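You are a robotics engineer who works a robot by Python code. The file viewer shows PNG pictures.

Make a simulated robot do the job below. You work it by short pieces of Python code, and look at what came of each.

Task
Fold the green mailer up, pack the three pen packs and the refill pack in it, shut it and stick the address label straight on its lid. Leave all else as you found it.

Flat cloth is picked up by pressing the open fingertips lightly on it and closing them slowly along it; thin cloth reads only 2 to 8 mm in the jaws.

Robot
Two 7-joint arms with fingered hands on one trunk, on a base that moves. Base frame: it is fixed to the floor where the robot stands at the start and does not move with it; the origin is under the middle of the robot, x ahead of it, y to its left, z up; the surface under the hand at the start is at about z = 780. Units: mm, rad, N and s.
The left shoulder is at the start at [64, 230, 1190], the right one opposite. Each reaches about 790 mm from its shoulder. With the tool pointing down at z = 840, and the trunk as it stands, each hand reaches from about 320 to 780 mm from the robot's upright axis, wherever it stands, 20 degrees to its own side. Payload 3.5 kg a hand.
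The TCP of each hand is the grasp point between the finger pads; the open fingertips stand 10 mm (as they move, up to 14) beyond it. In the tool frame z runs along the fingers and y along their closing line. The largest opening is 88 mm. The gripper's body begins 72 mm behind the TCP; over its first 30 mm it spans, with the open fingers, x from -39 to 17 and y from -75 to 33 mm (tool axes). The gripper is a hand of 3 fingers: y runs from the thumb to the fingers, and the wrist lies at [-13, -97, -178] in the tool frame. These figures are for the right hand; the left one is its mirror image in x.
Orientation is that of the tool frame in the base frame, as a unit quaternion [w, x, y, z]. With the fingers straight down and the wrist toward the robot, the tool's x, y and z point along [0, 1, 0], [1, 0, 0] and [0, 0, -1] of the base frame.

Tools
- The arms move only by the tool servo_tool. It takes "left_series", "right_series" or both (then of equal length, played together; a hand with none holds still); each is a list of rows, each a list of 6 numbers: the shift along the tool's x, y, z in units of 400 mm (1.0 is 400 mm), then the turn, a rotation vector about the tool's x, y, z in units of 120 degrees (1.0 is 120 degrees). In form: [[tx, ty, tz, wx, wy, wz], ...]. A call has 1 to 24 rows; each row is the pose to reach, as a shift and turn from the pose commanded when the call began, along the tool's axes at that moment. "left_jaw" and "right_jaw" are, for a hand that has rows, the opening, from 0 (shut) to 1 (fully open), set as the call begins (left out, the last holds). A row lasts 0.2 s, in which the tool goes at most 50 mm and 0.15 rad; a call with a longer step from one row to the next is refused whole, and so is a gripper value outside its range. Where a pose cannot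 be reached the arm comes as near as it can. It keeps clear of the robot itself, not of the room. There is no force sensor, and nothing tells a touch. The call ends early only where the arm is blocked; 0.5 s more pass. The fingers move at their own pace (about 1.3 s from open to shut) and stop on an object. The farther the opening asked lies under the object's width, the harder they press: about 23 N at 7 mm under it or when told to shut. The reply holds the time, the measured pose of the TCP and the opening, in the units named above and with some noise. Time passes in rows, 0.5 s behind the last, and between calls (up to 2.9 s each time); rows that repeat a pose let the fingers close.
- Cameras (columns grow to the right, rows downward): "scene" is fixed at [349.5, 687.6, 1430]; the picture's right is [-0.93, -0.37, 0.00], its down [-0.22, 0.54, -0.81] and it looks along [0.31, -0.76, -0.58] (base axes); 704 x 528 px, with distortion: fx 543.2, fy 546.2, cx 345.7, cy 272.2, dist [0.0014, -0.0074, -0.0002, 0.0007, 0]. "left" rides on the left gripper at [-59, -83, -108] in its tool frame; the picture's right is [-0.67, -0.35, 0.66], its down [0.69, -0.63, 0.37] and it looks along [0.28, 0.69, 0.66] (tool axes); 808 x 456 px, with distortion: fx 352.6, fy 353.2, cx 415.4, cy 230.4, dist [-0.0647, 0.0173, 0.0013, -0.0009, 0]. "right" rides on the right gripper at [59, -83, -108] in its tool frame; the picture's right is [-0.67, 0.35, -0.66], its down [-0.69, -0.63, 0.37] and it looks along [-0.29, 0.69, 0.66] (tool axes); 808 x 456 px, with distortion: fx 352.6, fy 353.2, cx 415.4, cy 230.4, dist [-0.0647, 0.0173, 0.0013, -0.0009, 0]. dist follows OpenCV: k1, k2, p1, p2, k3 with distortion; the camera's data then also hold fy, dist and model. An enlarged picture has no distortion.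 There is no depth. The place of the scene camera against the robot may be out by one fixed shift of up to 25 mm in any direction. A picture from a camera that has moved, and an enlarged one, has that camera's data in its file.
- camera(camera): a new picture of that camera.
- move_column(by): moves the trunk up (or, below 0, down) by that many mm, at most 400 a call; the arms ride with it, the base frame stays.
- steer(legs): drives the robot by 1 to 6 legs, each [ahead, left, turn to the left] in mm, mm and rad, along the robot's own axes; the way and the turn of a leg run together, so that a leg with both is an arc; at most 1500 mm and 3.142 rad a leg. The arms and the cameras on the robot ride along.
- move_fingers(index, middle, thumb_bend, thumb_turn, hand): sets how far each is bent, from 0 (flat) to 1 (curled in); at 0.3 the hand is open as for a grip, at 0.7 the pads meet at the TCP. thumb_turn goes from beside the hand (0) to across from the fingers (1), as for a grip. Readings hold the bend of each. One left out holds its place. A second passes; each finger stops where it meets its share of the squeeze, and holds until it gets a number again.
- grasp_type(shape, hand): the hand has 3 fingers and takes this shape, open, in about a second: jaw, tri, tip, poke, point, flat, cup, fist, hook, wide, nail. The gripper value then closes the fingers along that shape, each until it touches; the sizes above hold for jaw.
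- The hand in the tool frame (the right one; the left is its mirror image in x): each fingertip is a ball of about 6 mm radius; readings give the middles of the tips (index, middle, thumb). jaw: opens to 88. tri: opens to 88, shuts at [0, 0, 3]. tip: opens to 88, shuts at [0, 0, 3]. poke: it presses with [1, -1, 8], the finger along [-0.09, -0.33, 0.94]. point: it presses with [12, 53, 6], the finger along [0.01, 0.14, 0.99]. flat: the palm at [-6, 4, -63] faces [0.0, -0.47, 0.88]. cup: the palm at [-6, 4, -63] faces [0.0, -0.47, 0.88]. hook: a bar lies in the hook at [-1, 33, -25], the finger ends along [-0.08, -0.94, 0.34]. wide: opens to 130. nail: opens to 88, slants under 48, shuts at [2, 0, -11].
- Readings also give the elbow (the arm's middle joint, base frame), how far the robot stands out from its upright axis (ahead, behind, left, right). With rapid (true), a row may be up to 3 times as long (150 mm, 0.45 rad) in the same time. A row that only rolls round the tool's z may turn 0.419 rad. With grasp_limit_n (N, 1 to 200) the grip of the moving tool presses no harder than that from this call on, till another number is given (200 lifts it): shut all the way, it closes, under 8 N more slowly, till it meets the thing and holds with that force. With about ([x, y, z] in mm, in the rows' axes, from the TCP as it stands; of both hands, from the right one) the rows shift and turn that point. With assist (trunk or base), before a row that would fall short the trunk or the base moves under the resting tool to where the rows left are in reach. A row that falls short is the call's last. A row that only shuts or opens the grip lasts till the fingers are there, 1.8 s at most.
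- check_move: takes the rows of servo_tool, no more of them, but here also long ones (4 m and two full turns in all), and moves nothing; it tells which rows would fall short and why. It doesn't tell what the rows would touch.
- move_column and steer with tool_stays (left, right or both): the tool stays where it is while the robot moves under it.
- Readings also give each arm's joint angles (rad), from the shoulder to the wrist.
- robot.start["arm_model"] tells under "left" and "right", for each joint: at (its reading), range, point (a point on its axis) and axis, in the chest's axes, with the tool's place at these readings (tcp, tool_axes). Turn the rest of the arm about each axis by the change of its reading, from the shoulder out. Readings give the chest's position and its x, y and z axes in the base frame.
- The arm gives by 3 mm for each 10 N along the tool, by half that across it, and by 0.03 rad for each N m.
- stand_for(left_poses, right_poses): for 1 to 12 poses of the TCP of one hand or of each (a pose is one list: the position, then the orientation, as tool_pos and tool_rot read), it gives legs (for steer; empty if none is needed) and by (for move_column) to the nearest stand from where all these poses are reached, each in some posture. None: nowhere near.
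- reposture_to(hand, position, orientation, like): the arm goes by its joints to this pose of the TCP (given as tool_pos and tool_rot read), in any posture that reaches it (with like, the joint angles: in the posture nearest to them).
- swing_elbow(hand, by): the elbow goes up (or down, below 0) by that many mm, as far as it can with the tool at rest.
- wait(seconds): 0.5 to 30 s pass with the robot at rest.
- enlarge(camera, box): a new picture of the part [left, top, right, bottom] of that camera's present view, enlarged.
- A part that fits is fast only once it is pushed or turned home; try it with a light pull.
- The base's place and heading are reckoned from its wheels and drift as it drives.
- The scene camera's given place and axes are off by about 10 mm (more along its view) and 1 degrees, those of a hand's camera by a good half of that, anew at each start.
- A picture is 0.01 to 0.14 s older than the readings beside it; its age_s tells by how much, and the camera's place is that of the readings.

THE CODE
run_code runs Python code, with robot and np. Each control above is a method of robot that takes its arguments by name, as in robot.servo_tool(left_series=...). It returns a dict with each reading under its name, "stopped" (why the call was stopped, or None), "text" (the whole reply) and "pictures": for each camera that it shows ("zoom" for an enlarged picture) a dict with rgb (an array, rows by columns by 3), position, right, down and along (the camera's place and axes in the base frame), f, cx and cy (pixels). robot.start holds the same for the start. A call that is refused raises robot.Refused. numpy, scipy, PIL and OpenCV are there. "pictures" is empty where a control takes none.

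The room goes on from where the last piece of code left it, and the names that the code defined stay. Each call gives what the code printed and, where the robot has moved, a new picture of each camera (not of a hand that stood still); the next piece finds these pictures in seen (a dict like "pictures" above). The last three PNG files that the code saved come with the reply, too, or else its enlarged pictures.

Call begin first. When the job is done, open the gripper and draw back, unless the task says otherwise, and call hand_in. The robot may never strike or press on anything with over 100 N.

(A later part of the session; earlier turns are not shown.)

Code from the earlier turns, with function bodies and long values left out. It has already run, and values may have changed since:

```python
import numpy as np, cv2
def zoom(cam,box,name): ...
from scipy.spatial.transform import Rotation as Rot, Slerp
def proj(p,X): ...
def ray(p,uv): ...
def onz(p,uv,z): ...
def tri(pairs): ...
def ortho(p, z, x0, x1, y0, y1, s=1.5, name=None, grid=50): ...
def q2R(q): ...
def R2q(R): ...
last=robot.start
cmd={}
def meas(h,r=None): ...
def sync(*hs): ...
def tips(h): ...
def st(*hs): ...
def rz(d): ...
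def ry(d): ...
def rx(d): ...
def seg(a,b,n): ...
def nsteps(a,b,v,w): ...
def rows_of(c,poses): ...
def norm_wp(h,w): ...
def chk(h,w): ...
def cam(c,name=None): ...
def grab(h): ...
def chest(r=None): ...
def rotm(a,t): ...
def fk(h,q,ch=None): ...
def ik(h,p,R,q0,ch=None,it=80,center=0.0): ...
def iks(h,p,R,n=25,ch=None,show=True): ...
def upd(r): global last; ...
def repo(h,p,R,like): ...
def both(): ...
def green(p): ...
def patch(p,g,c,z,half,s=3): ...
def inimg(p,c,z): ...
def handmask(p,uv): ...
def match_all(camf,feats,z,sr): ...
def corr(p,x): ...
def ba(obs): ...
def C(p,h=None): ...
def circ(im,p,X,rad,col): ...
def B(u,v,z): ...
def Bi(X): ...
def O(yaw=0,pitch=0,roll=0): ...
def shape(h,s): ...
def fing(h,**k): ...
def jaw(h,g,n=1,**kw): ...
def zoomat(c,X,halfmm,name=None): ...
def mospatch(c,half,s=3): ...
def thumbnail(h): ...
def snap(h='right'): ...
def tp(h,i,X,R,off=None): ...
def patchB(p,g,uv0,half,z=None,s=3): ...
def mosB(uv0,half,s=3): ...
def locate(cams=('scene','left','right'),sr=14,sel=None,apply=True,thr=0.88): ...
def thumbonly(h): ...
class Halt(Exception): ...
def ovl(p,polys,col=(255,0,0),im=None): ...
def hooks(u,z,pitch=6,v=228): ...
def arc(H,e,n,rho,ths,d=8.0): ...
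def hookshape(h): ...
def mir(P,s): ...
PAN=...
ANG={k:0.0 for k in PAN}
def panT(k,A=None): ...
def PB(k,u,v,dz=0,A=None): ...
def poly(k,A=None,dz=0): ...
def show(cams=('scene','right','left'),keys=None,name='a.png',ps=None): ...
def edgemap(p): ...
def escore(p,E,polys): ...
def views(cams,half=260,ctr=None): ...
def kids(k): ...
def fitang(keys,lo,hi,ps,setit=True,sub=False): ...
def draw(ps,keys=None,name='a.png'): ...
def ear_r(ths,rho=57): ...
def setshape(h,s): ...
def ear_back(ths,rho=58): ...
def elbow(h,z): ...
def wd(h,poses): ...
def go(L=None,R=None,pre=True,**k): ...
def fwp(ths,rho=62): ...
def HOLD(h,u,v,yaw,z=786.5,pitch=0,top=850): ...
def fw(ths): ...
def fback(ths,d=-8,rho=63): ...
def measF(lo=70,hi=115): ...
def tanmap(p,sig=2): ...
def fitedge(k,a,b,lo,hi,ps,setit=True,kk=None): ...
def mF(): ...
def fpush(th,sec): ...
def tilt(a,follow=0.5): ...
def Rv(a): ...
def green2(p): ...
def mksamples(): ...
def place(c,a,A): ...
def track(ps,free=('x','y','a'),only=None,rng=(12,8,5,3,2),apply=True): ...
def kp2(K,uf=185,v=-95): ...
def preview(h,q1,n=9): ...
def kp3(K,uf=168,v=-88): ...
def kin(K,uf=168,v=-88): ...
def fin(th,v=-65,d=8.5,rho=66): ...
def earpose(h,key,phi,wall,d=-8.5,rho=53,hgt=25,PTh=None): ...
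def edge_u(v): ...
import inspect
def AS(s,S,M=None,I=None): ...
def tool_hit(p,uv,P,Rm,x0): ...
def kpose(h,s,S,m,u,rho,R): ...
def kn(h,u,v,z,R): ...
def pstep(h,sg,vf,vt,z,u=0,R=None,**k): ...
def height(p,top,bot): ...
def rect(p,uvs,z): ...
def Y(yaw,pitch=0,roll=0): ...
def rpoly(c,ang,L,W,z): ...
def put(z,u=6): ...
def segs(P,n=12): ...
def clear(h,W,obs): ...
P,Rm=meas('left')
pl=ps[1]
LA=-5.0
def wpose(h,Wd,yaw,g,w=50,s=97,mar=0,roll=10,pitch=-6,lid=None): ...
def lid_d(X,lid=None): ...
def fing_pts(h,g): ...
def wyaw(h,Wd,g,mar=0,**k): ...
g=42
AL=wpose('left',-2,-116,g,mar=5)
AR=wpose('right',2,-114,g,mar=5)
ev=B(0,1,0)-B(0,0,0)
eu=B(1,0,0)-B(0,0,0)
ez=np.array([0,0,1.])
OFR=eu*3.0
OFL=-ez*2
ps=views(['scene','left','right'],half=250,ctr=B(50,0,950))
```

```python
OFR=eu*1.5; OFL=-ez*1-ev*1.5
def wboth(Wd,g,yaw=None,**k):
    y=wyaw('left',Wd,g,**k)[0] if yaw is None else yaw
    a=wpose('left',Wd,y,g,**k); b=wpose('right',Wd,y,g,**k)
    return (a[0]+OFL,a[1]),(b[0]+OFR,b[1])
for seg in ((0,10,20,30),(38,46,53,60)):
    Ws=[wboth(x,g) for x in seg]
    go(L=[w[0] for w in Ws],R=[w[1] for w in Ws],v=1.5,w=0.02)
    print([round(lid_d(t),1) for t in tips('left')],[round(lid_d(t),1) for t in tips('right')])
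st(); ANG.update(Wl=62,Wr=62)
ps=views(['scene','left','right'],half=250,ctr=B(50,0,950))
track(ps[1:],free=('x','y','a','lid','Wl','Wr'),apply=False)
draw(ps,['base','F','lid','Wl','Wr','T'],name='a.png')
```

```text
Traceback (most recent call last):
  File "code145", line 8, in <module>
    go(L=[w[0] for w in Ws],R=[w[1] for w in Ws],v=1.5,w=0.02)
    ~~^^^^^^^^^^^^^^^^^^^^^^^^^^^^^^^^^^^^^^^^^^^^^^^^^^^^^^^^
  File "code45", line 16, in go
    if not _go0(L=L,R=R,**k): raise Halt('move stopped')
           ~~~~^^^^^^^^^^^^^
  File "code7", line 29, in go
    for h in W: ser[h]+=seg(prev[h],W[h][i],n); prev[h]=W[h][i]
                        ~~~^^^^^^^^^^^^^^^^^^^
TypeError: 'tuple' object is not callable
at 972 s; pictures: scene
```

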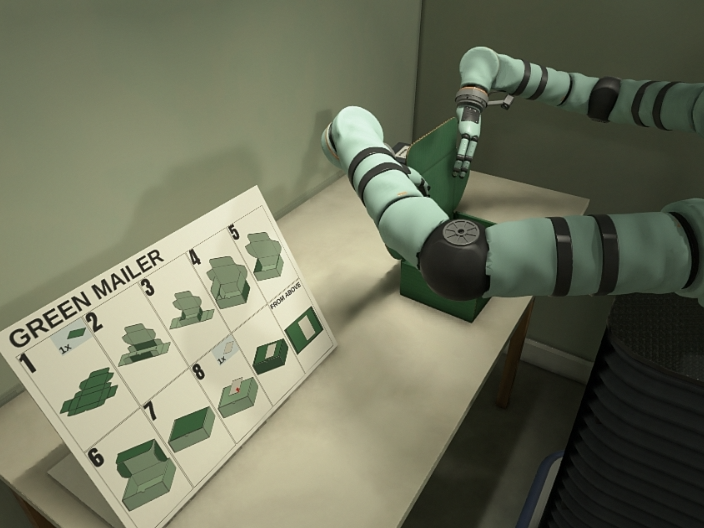

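```python
def seg(a,b,n):
    (p0,R0),(p1,R1)=a,b; rv=(R1*R0.inv()).as_rotvec()
    return [(p0+(p1-p0)*t, Rot.from_rotvec(rv*t)*R0) for t in np.arange(1,n+1)/n]
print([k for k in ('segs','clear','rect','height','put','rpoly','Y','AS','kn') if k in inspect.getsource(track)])
for angs in ((0,10,20,30),(38,46,53,60)):
    Ws=[wboth(x,g) for x in angs]
    go(L=[w[0] for w in Ws],R=[w[1] for w in Ws],v=1.5,w=0.02)
    print([round(lid_d(t),1) for t in tips('left')],[round(lid_d(t),1) for t in tips('right')])
st(); ANG.update(Wl=62,Wr=62)
ps=views(['scene','left','right'],half=250,ctr=B(50,0,950))
draw(ps,['base','F','lid','Wl','Wr','T'],name='a.png')
```

```text
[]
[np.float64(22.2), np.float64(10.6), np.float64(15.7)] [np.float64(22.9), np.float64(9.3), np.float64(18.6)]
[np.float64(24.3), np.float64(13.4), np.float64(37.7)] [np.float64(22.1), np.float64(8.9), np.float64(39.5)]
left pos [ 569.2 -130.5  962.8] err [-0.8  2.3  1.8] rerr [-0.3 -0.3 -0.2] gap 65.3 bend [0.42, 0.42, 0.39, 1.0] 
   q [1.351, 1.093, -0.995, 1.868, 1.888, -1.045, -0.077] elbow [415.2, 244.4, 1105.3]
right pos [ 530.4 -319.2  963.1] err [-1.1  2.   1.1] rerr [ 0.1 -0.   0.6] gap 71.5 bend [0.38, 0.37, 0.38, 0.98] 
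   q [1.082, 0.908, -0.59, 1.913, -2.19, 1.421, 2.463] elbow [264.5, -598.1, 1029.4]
at 982 s; pictures: scene, right, left, a.png
```

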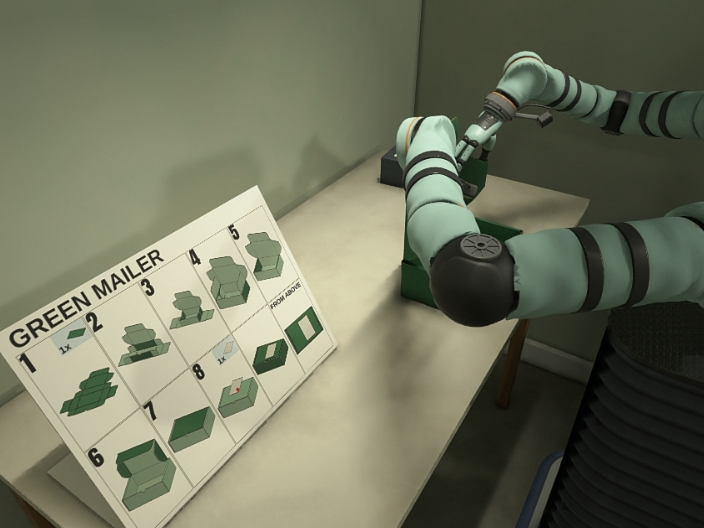

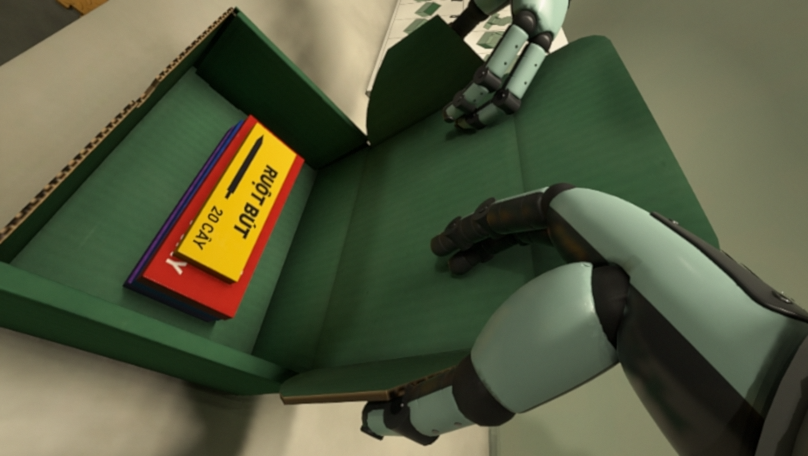

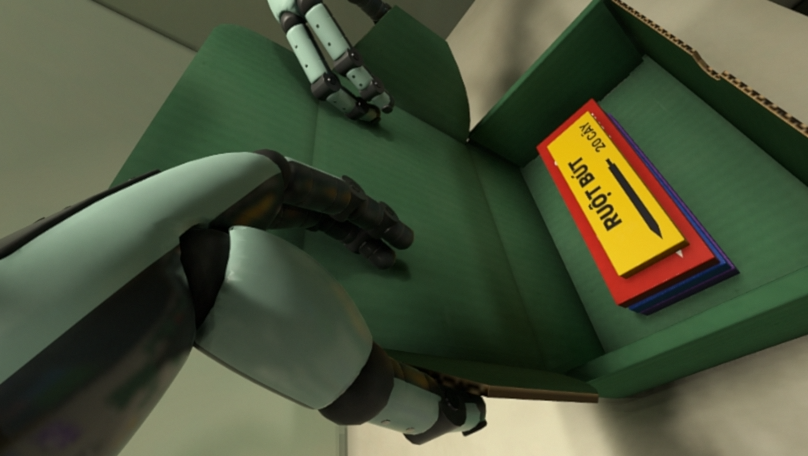

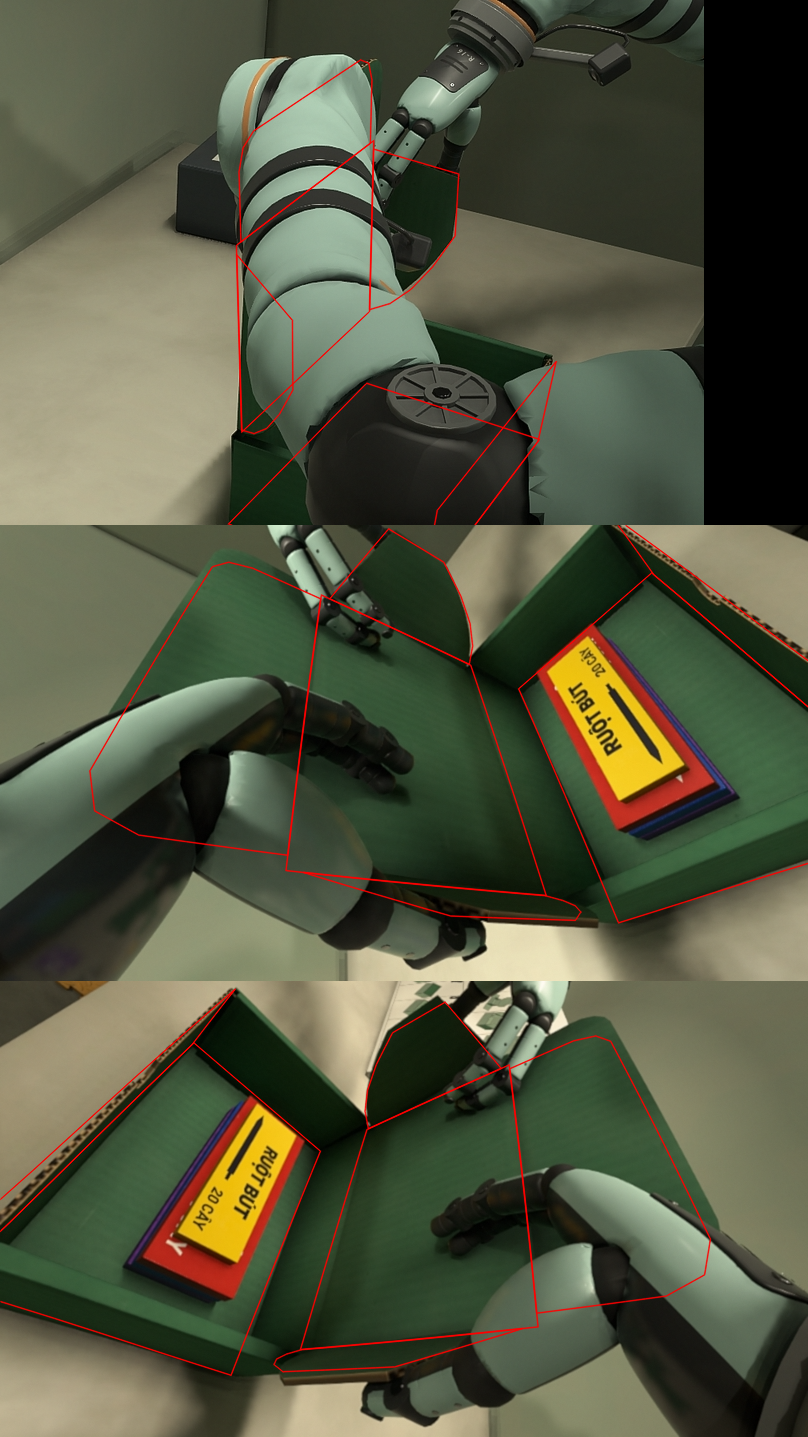

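```python
LA=-3.5
for Wd,gg in ((70,38),(79,34),(88,30),(97,26),(106,22),(113,22)):
    a,b=wboth(Wd,gg,yaw=-73,w=47,s=95)
    go(L=a,R=b,lj=(2*gg-12)/88,rj=(2*gg-12)/88,v=1.0,w=0.02)
    print(Wd,[np.round(Bi(t),0) for t in tips('left')][1:],[np.round(Bi(t),0) for t in tips('right')][1:])
st(); ANG.update(Wl=113,Wr=113,lid=-3.5)
ps=views(['scene','left','right'],half=250,ctr=B(50,0,950))
draw(ps,['base','F','lid','Wl','Wr','T'],name='a.png')
```

```text
70 [array([ 71.,  56., 963.]), array([ 39., 129., 952.])] [array([ 70., -59., 963.]), array([  39., -129.,  954.])]
79 [array([ 64.,  58., 964.]), array([ 36., 123., 956.])] [array([ 67., -60., 961.]), array([  38., -124.,  954.])]
88 [array([ 62.,  59., 962.]), array([ 37., 113., 955.])] [array([ 62., -62., 960.]), array([  35., -116.,  953.])]
97 [array([ 57.,  61., 960.]), array([ 34., 108., 954.])] [array([ 58., -60., 958.]), array([  35., -108.,  954.])]
106 [array([ 58.,  60., 960.]), array([ 35., 106., 954.])] [array([ 57., -60., 959.]), array([  33., -107.,  952.])]
113 [array([ 58.,  56., 960.]), array([ 35.,  95., 953.])] [array([ 57., -52., 957.]), array([ 35., -93., 950.])]
left pos [ 550.9 -150.6  959.1] err [0.4 2.3 2.5] rerr [-0.2  0.1  0.1] gap 31.3 bend [0.56, 0.56, 0.56, 1.0] 
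   q [1.372, 1.058, -1.026, 1.927, 1.775, -1.03, 0.073] elbow [419.3, 227.6, 1102.6]
right pos [ 520.3 -292.2  956.2] err [-1.5  2.7 -1.4] rerr [-0.3 -0.5  0.4] gap 32.8 bend [0.55, 0.55, 0.56, 1.0] 
   q [1.094, 0.866, -0.628, 1.976, -2.293, 1.429, 2.583] elbow [274.5, -588.3, 1021.5]
at 996 s; pictures: scene, right, left, a.png
```

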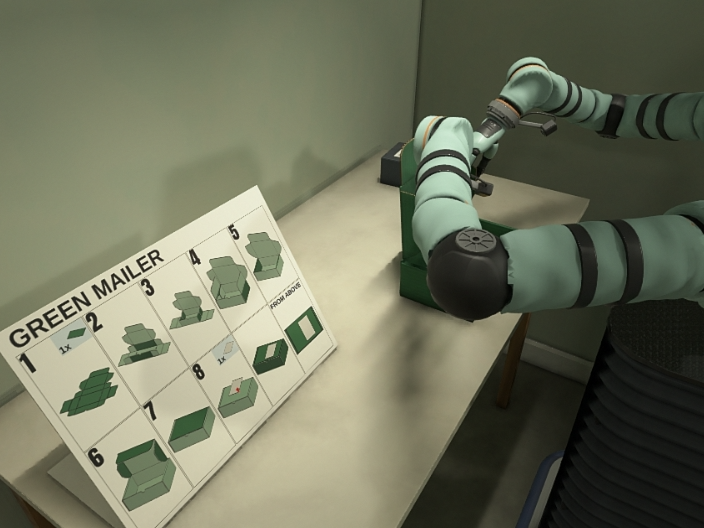

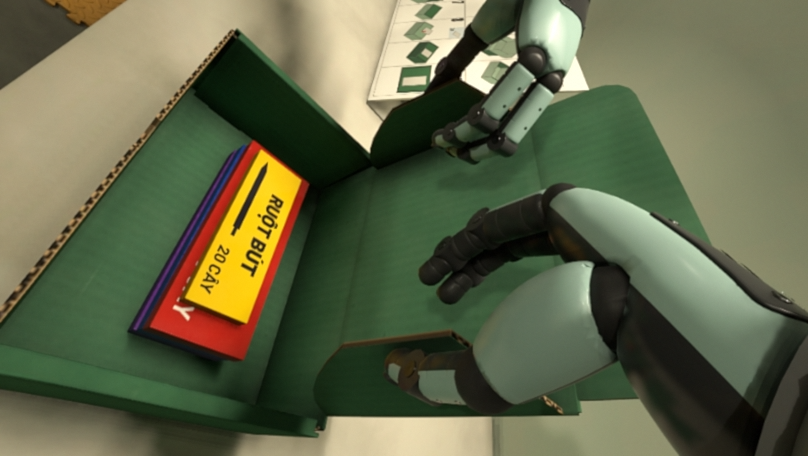

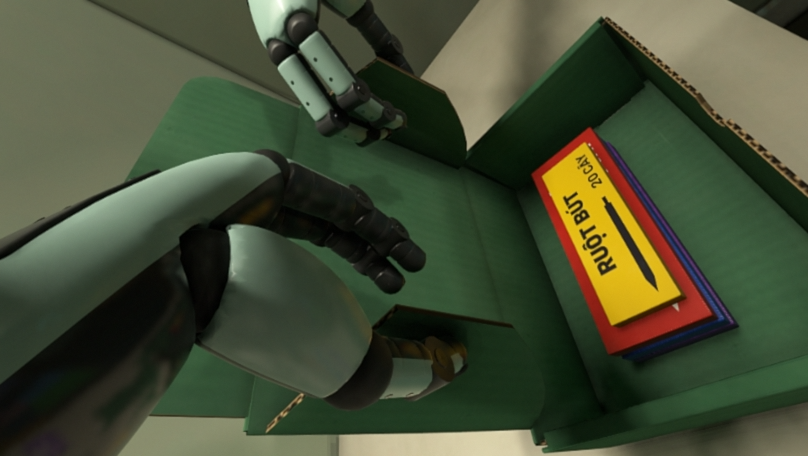

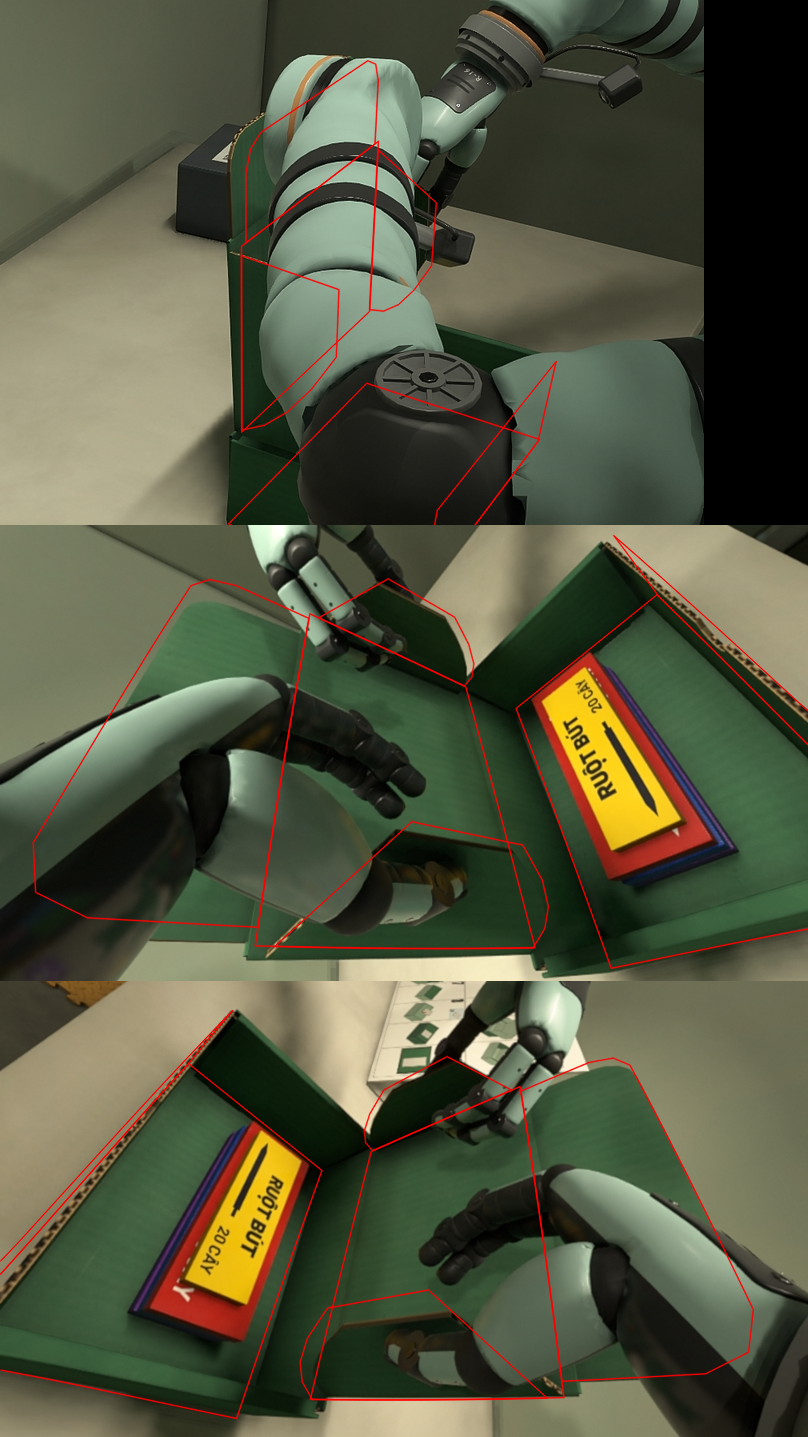

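```python
upd(robot.wait(seconds=25))
LA=-5
a,b=wboth(86,22,yaw=-73,w=47,s=95); go(L=a,R=b,v=3)
upd(robot.wait(seconds=1.0))
ANG.update(Wl=97,Wr=97,lid=-5)
ps=views(['scene','left','right'],half=250,ctr=B(50,0,950))
track(ps,free=('x','y','a','lid','T'))
fitang(['Wl','Wr'],80,115,ps[1:])
draw(ps,['base','F','lid','Wl','Wr','T'],name='a.png')
```

```text
track {'x': (498.1, 0.5), 'y': (-213.0, 0.8), 'a': (-10.1, 0.3), 'lid': (-5.9, 0.7), 'T': (1.6, 2.7)} n [40, 83, 101] med 0.99
Wl 93.0 per view [93. 93.] [24.  7.]
Wr 80.0 per view [80. 80.] [14. 19.]
at 1024 s; pictures: scene, right, left, a.png
```

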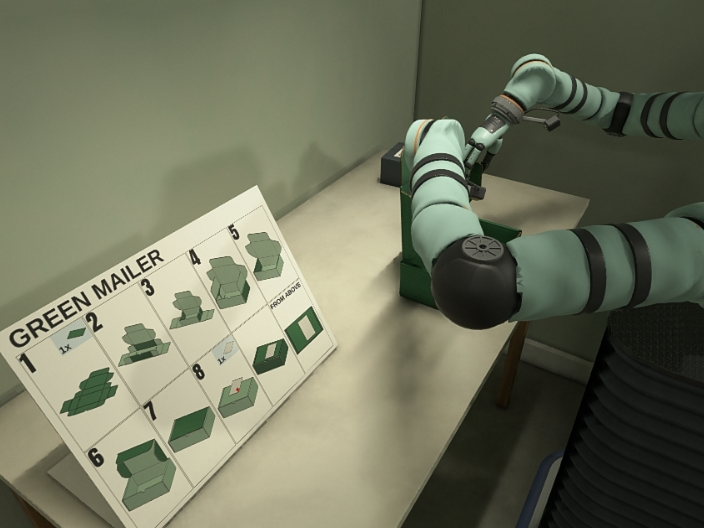

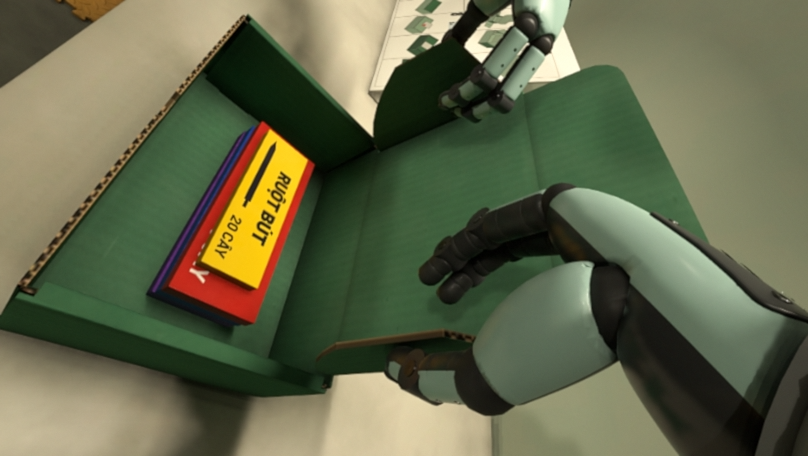

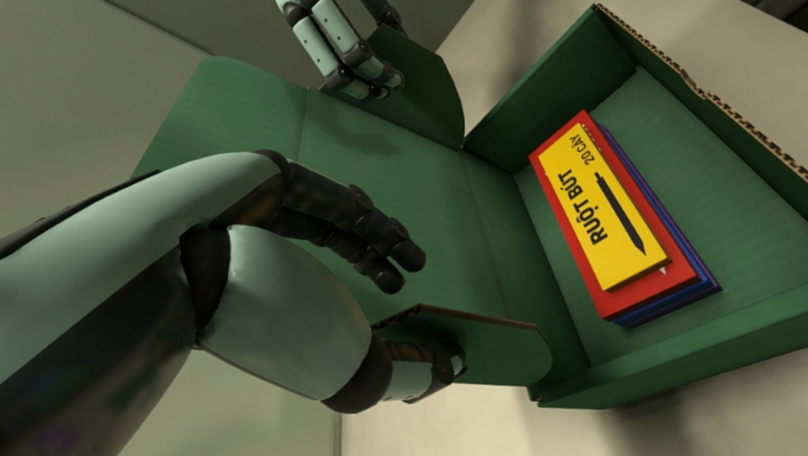

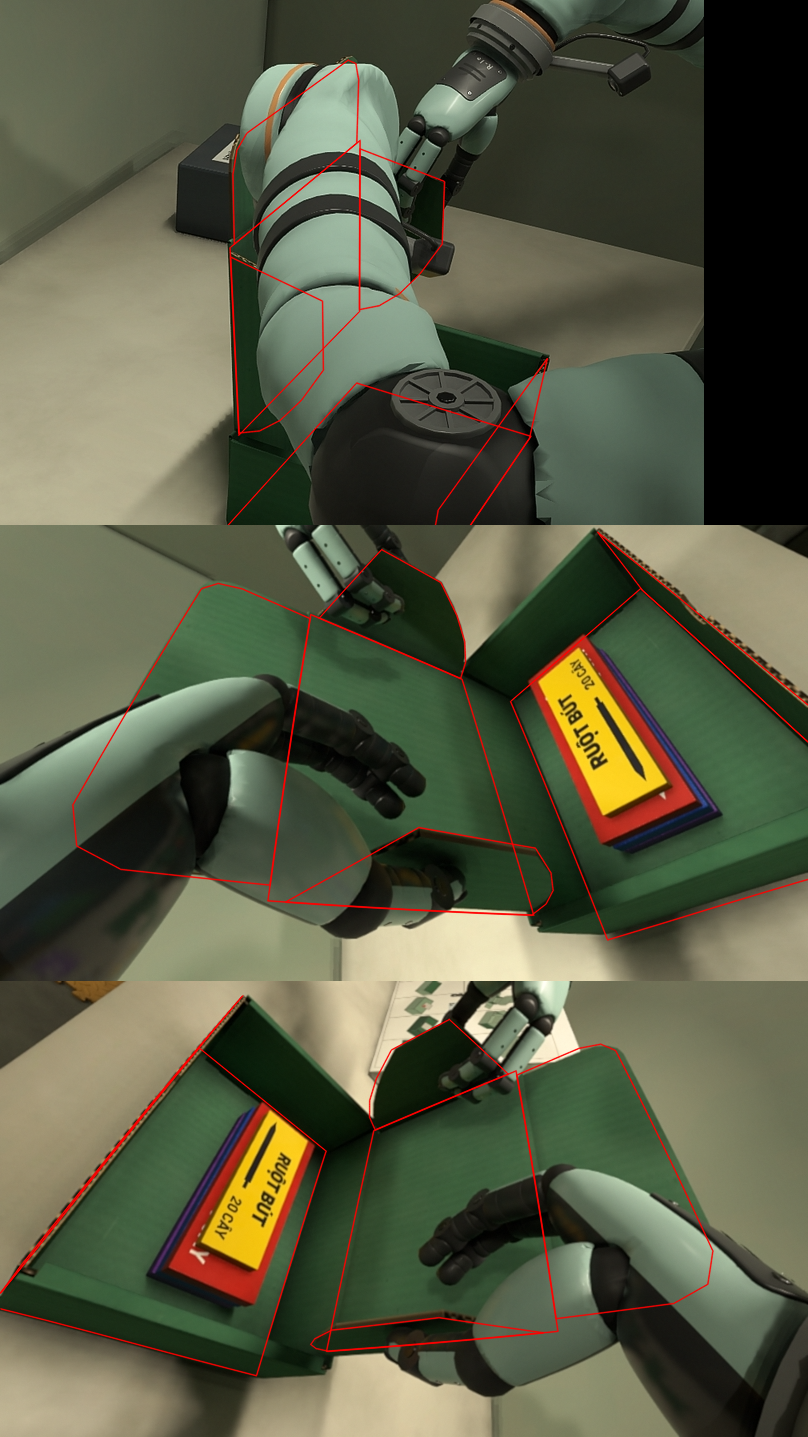

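```python
LA=-6
a,b=wboth(68,26,yaw=-76,w=47,s=95); go(L=a,R=b,v=3,lj=40/88,rj=40/88)
upd(robot.wait(seconds=1.0))
ps=views(['scene','left','right'],half=250,ctr=B(50,0,950))
track(ps,free=('x','y','a','lid','T'))
fitang(['Wl','Wr'],60,115,ps[1:])
draw(ps,['base','F','lid','Wl','Wr','T'],name='a.png')
```

```text
track {'x': (498.6, 0.5), 'y': (-213.6, 0.7), 'a': (-10.0, 0.3), 'lid': (-5.9, 0.5), 'T': (2.9, 1.9)} n [56, 113, 87] med 0.51
Wl 90.0 per view [90. 60.] [20. 11.]
Wr 79.0 per view [79. 79.] [15. 24.]
at 1026 s; pictures: scene, right, left, a.png
```

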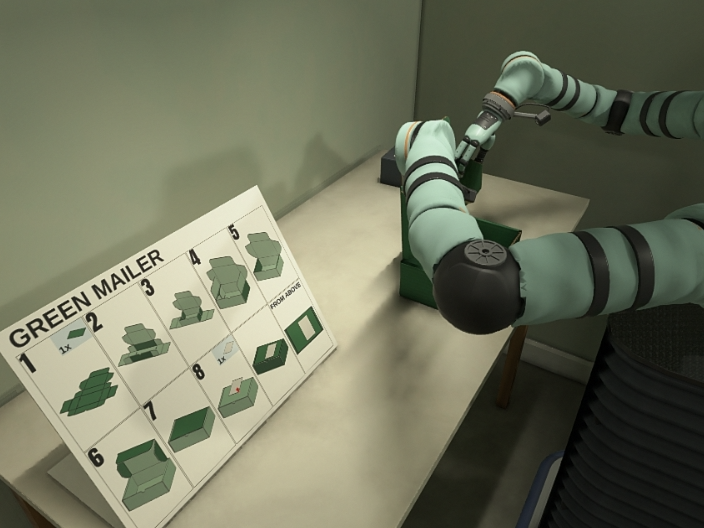

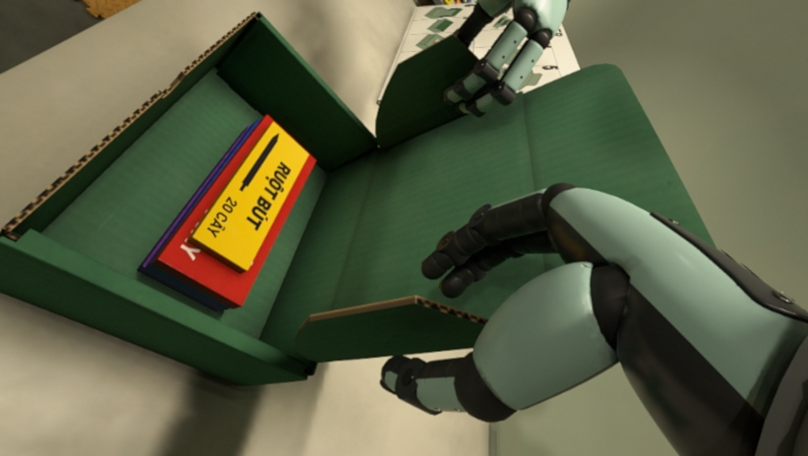

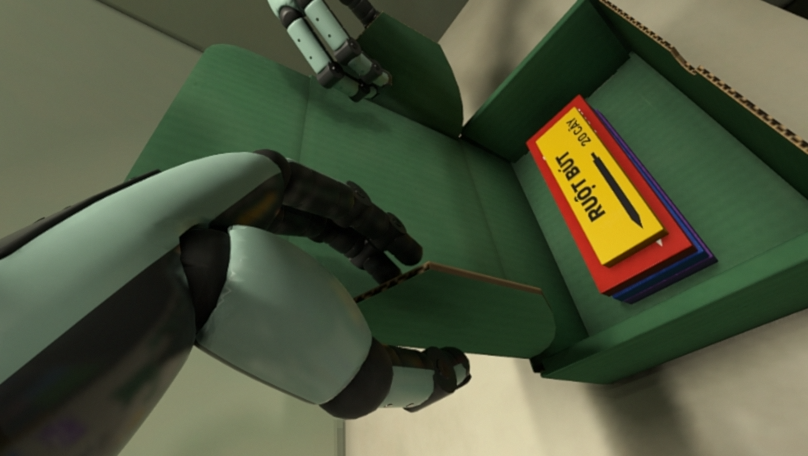

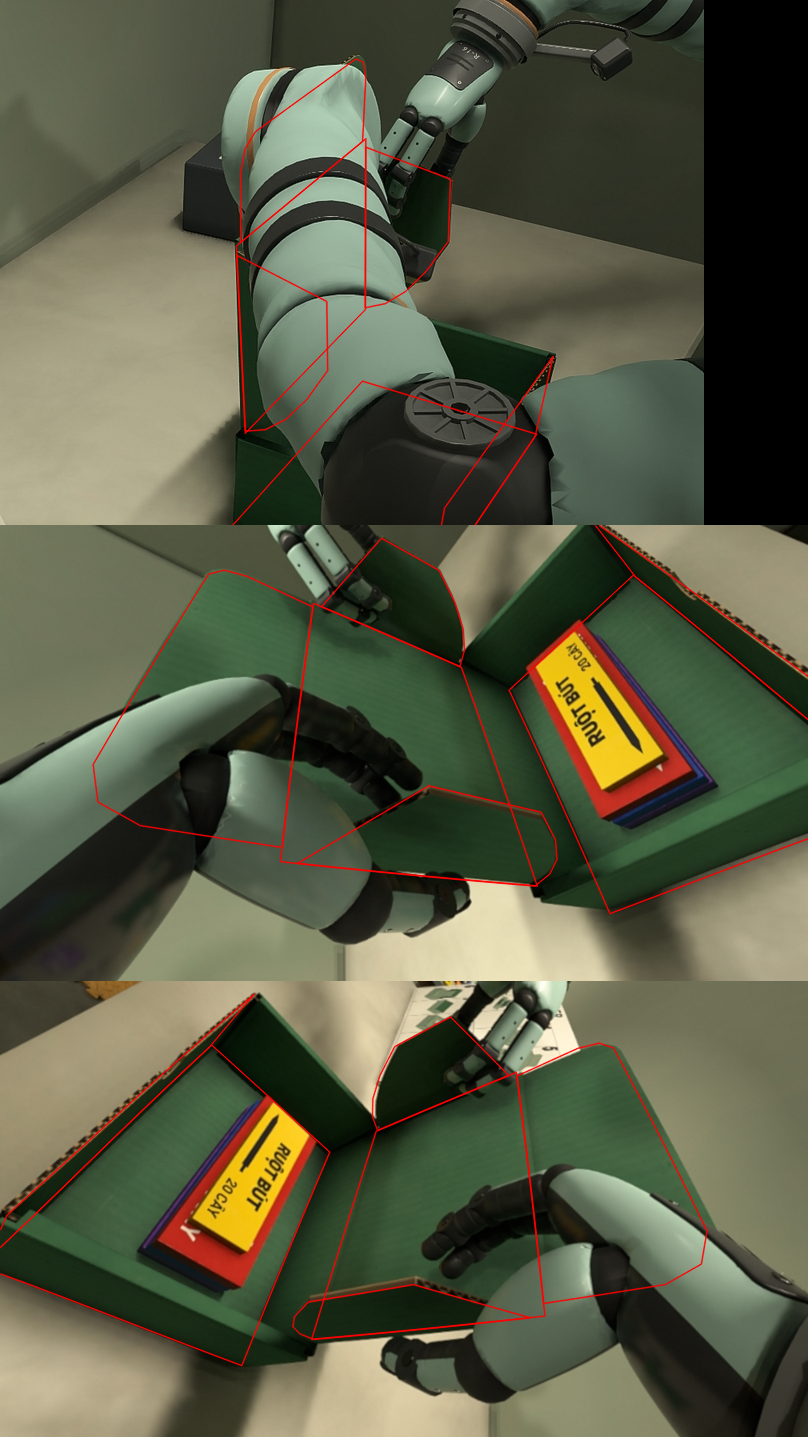

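```python
LA=-6
a,b=wboth(90,26,yaw=-73,w=47,s=95); go(L=a,R=b,v=3)
a,b=wboth(102,22,yaw=-71,w=47,s=95); go(L=a,R=b,v=2,lj=32/88,rj=32/88)
Ws=[wboth(x,22,yaw=y,w=47,s=95) for x,y in ((108,-69),(114,-67),(119,-65),(123,-64))]
go(L=[w[0] for w in Ws],R=[w[1] for w in Ws],v=0.7,w=0.02)
print([np.round(Bi(t),0) for t in tips('left')][1:],[np.round(Bi(t),0) for t in tips('right')][1:])
ANG.update(Wl=121,Wr=121,lid=-8)
ps=views(['scene','left','right'],half=250,ctr=B(50,0,950))
track(ps,free=('x','y','a','lid','T'))
fitang(['Wl','Wr'],105,135,ps[1:])
draw(ps,['base','F','lid','Wl','Wr','T'],name='a.png')
```

```text
[array([ 71.,  49., 960.]), array([ 43.,  85., 954.])] [array([ 70., -51., 961.]), array([ 44., -87., 955.])]
track {'x': (500.1, 1.1), 'y': (-213.4, 0.7), 'a': (-10.7, 0.5), 'lid': (-6.7, 0.7), 'T': (-0.0, 2.0)} n [54, 101, 81] med 0.6
Wl 122.0 per view [122. 122.] [24. 28.]
Wr 116.0 per view [116. 120.] [25. 15.]
at 1035 s; pictures: scene, right, left, a.png
```

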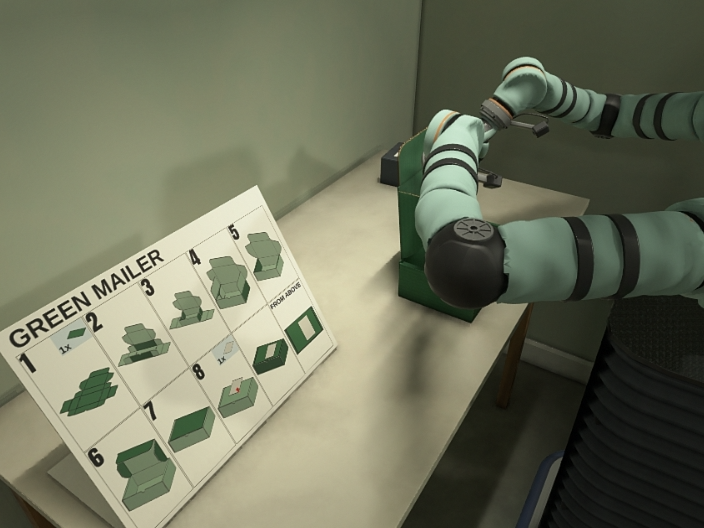

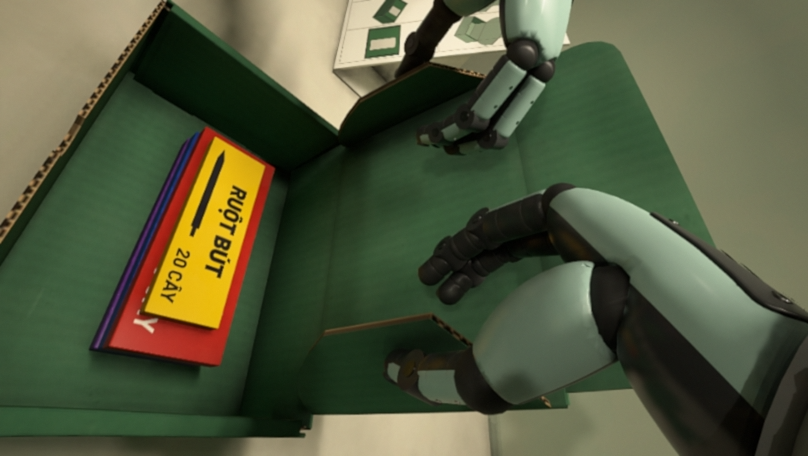

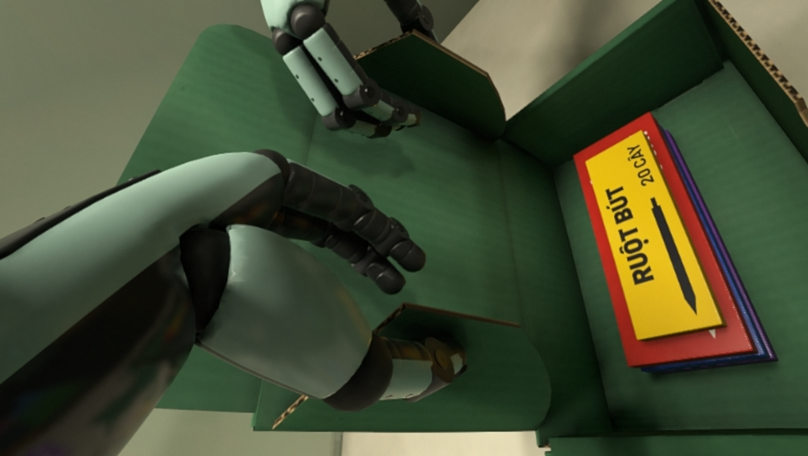

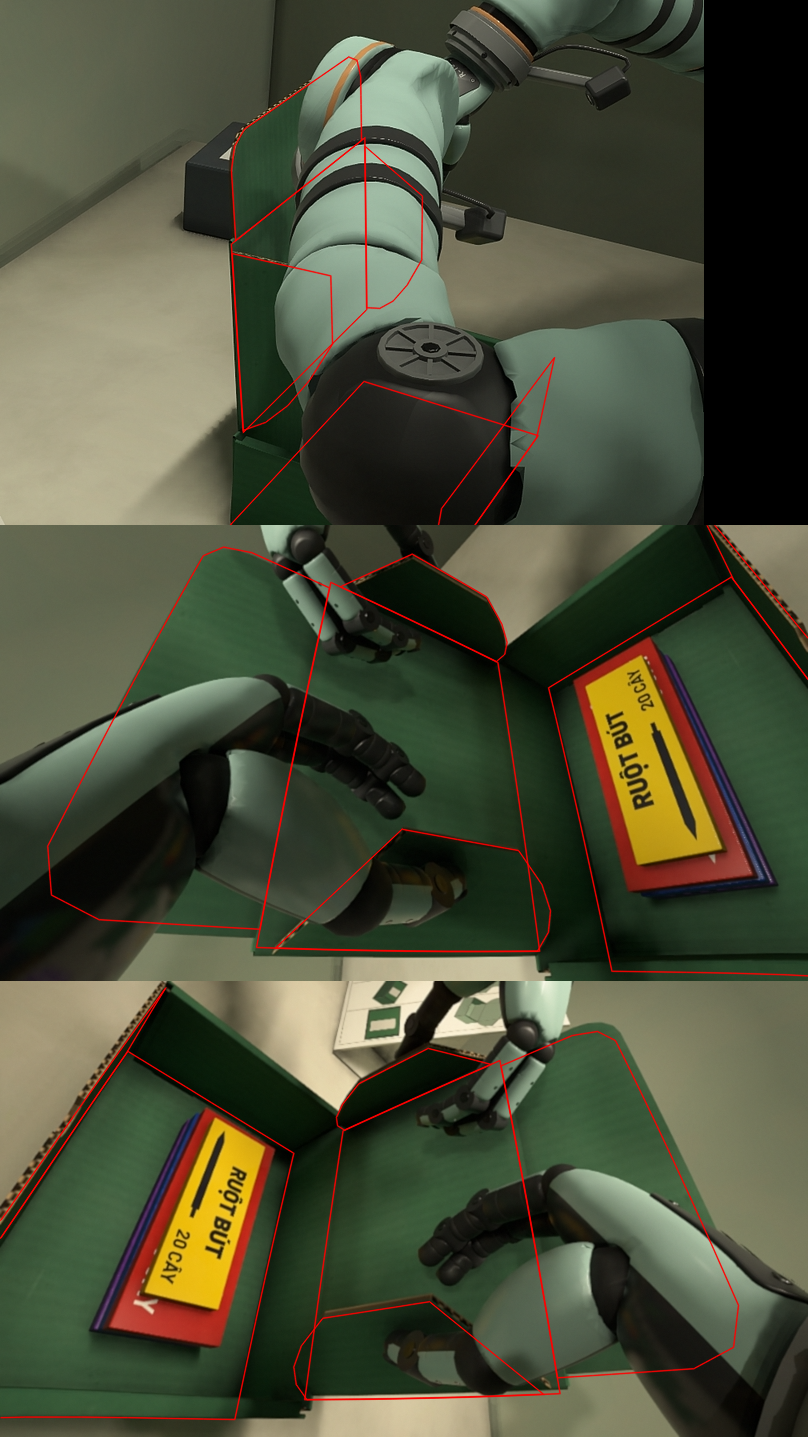

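```python
ev=B(0,1,0)-B(0,0,0); eu=B(1,0,0)-B(0,0,0)
go(R=(cmd['right'][0]+ev*3.0+eu*1.5,None),v=0.7)
upd(robot.wait(seconds=25))
LA=-6.5
Ws=[wboth(x,22,yaw=y,w=47,s=95) for x,y in ((108,-69),(92,-73))]
go(L=[w[0] for w in Ws],R=[w[1] for w in Ws],v=3)
a,b=wboth(76,26,yaw=-76,w=47,s=95); go(L=a,R=b,v=3,lj=40/88,rj=40/88)
upd(robot.wait(seconds=1.0))
ANG.update(Wl=96,Wr=96)
ps=views(['scene','left','right'],half=250,ctr=B(50,0,950))
track(ps,free=('x','y','a','lid','T'))
fitang(['Wl','Wr'],80,115,ps[1:])
draw(ps,['base','F','lid','Wl','Wr','T'],name='a.png')
```

```text
track {'x': (499.9, 0.6), 'y': (-212.9, 0.7), 'a': (-10.3, 0.3), 'lid': (-6.7, 0.5), 'T': (4.0, 2.3)} n [44, 138, 93] med 0.64
Wl 95.0 per view [97. 93.] [14. 10.]
Wr 95.0 per view [95. 94.] [19. 15.]
at 1067 s; pictures: scene, right, left, a.png
```

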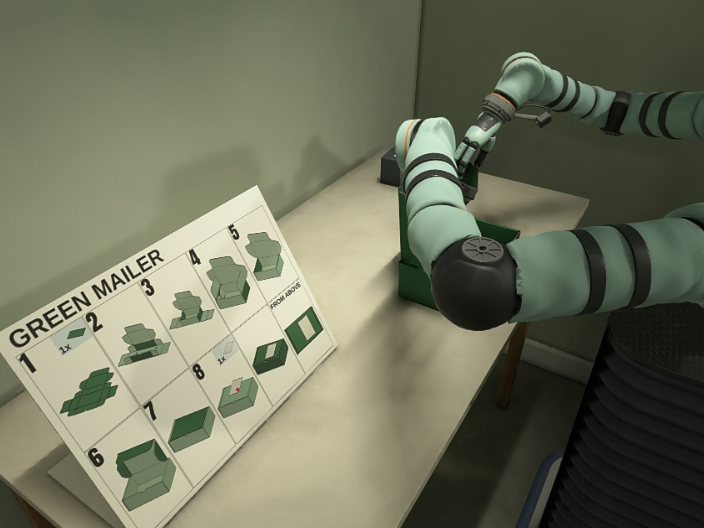

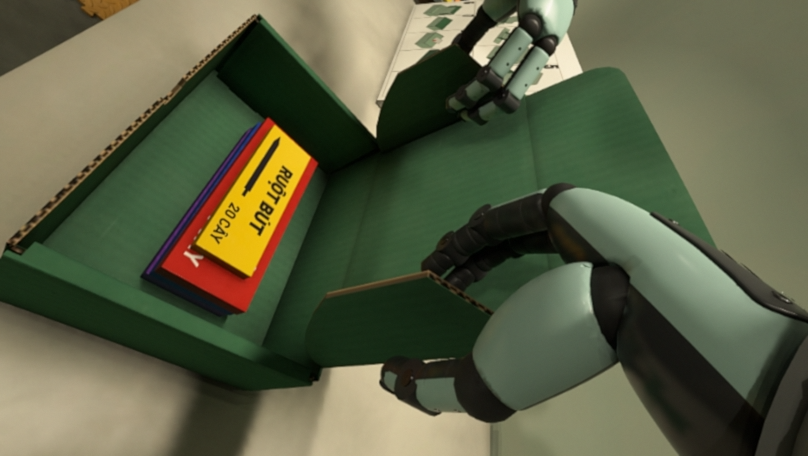

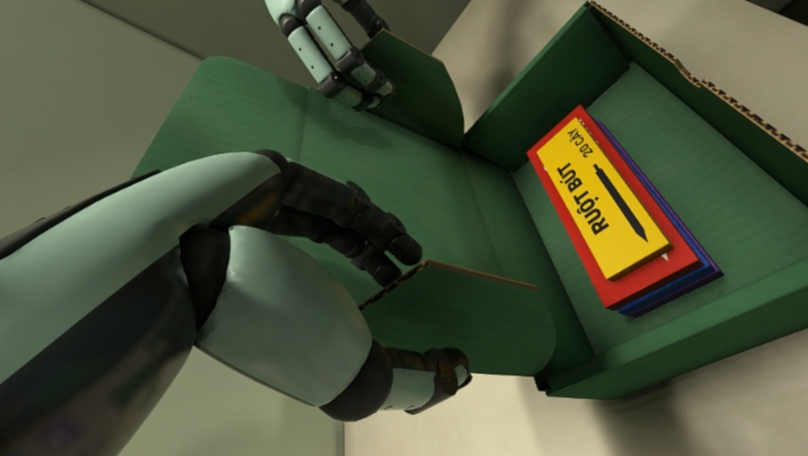

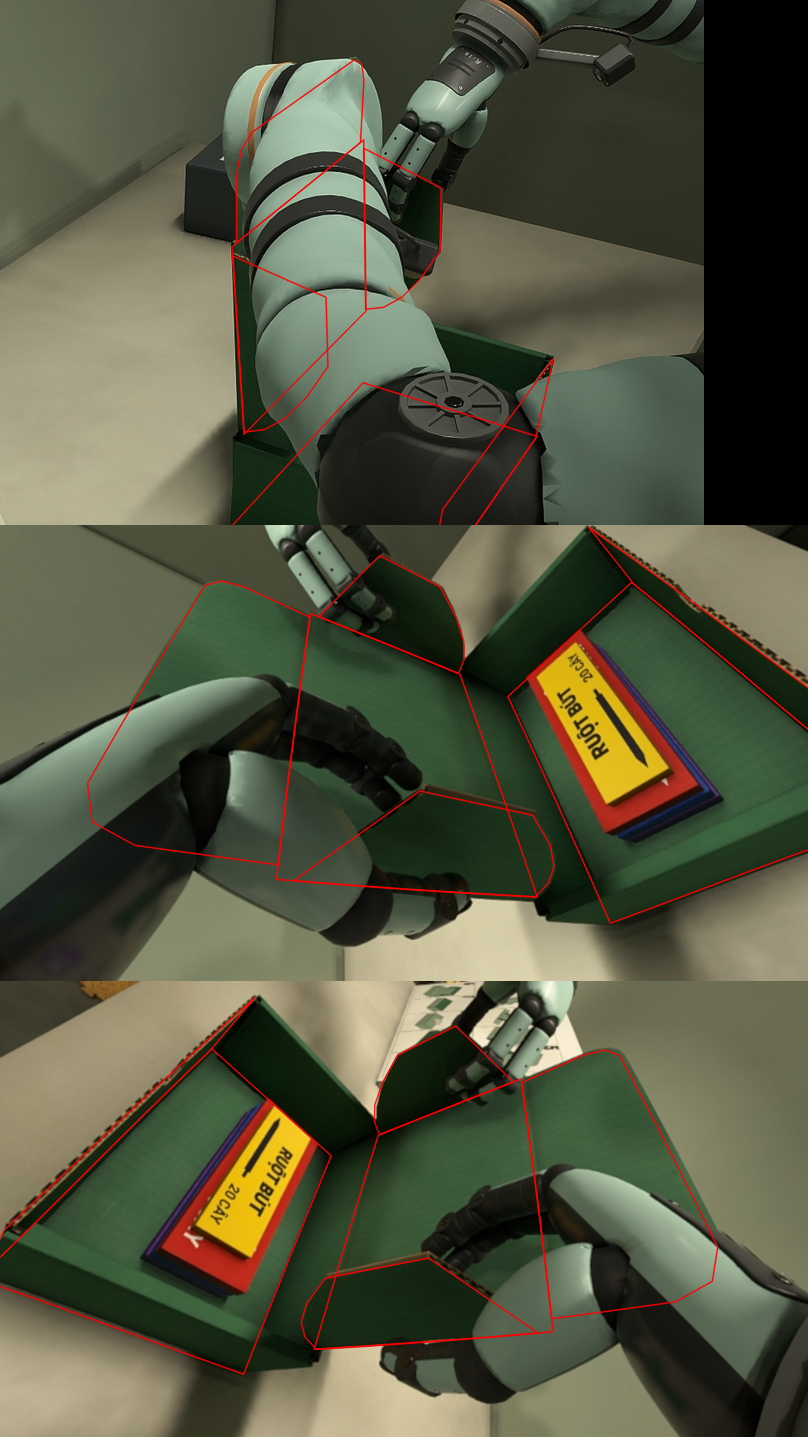

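```python
print([np.round(Bi(t),0) for t in tips('left')],[np.round(Bi(t),0) for t in tips('right')])
pL,pR=cmd['left'][0].copy(),cmd['right'][0].copy()
go(L=[(pL-ev*6-eu*5,None),(pL-ev*8-eu*40+ez*25,None),(pL-ev*8-eu*75+ez*45,None)],R=[(pR+ev*6-eu*5,None),(pR+ev*8-eu*40+ez*25,None),(pR+ev*8-eu*75+ez*45,None)],v=8)
go(L=(B(-30,200,1010),O(-70,0)),R=(B(0,-230,990),O(90,0)),v=20)
ps=views(['scene','left','right'],half=250,ctr=B(30,0,930))
track(ps,free=('x','y','a','lid','T'))
fitang(['Wl','Wr'],80,115,ps,setit=False)
draw(ps,['base','F','lid','Wl','Wr','T'],name='a.png')
RB=O(92,0,-14)
Wb=[(B(135,-230,900),RB),(B(135,-60,845),RB),(B(88,-60,838),RB)]
print(wd('right',Wb),chk('right',Wb)[:400])
def tpose(T,lid,pitch,rho=52,v=25,yaw=0):
    A={**ANG,'T':T,'lid':lid}; R=O(yaw,pitch); return (B(*PB('T',292.6+rho,v,0,A))-R.apply([0,0,2]),R)
Wt=[(tpose(3,-6,-10)[0]+[0,0,40],O(0,-10)),tpose(3,-6,-10),tpose(30,-3,-30),tpose(60,0,-50),tpose(95,0,-72)]
print([Bi(w[0]).round(0) for w in Wt],wd('left',Wt),chk('left',Wt)[:400])
```

```text
[array([ 52.,  72., 961.]), array([ 66.,  75., 962.]), array([ 44., 124., 957.])] [array([ 52., -74., 958.]), array([ 64., -77., 961.]), array([  44., -126.,  954.])]
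track {'x': (498.6, 0.7), 'y': (-215.0, 0.8), 'a': (-10.4, 0.2), 'lid': (-7.4, 0.5), 'T': (2.9, 2.0)} n [64, 156, 117] med 1.12
Wl 96.0 per view [93. 97. 97.] [21. 12.  4.]
Wr 96.0 per view [83. 95. 97.] [ 2. 10.  8.]
[505, 511, 468] every row is in reach
right fingertips at the last pose, as now bent (base frame): [[573.0, -263.0, 834.0], [587.0, -265.0, 838.0], [570.0, -316.0, 837.0]]
[array([  95.,   25., 1092.]), array([  95.,   25., 1052.]), array([  60.,   25., 1047.]), array([  31.,   25., 1026.]), array([ 23.,  25., 995.])] [428, 418, 341, 300, 332] every row is in reach
left fingertips at the last pose, as now bent (base frame): [[535.0, -201.0, 1021.0], [538.0, -186.0, 1021.0], [519.0, -193.0, 971.0]]
at 1072 s; pictures: scene, right, left, a.png
```

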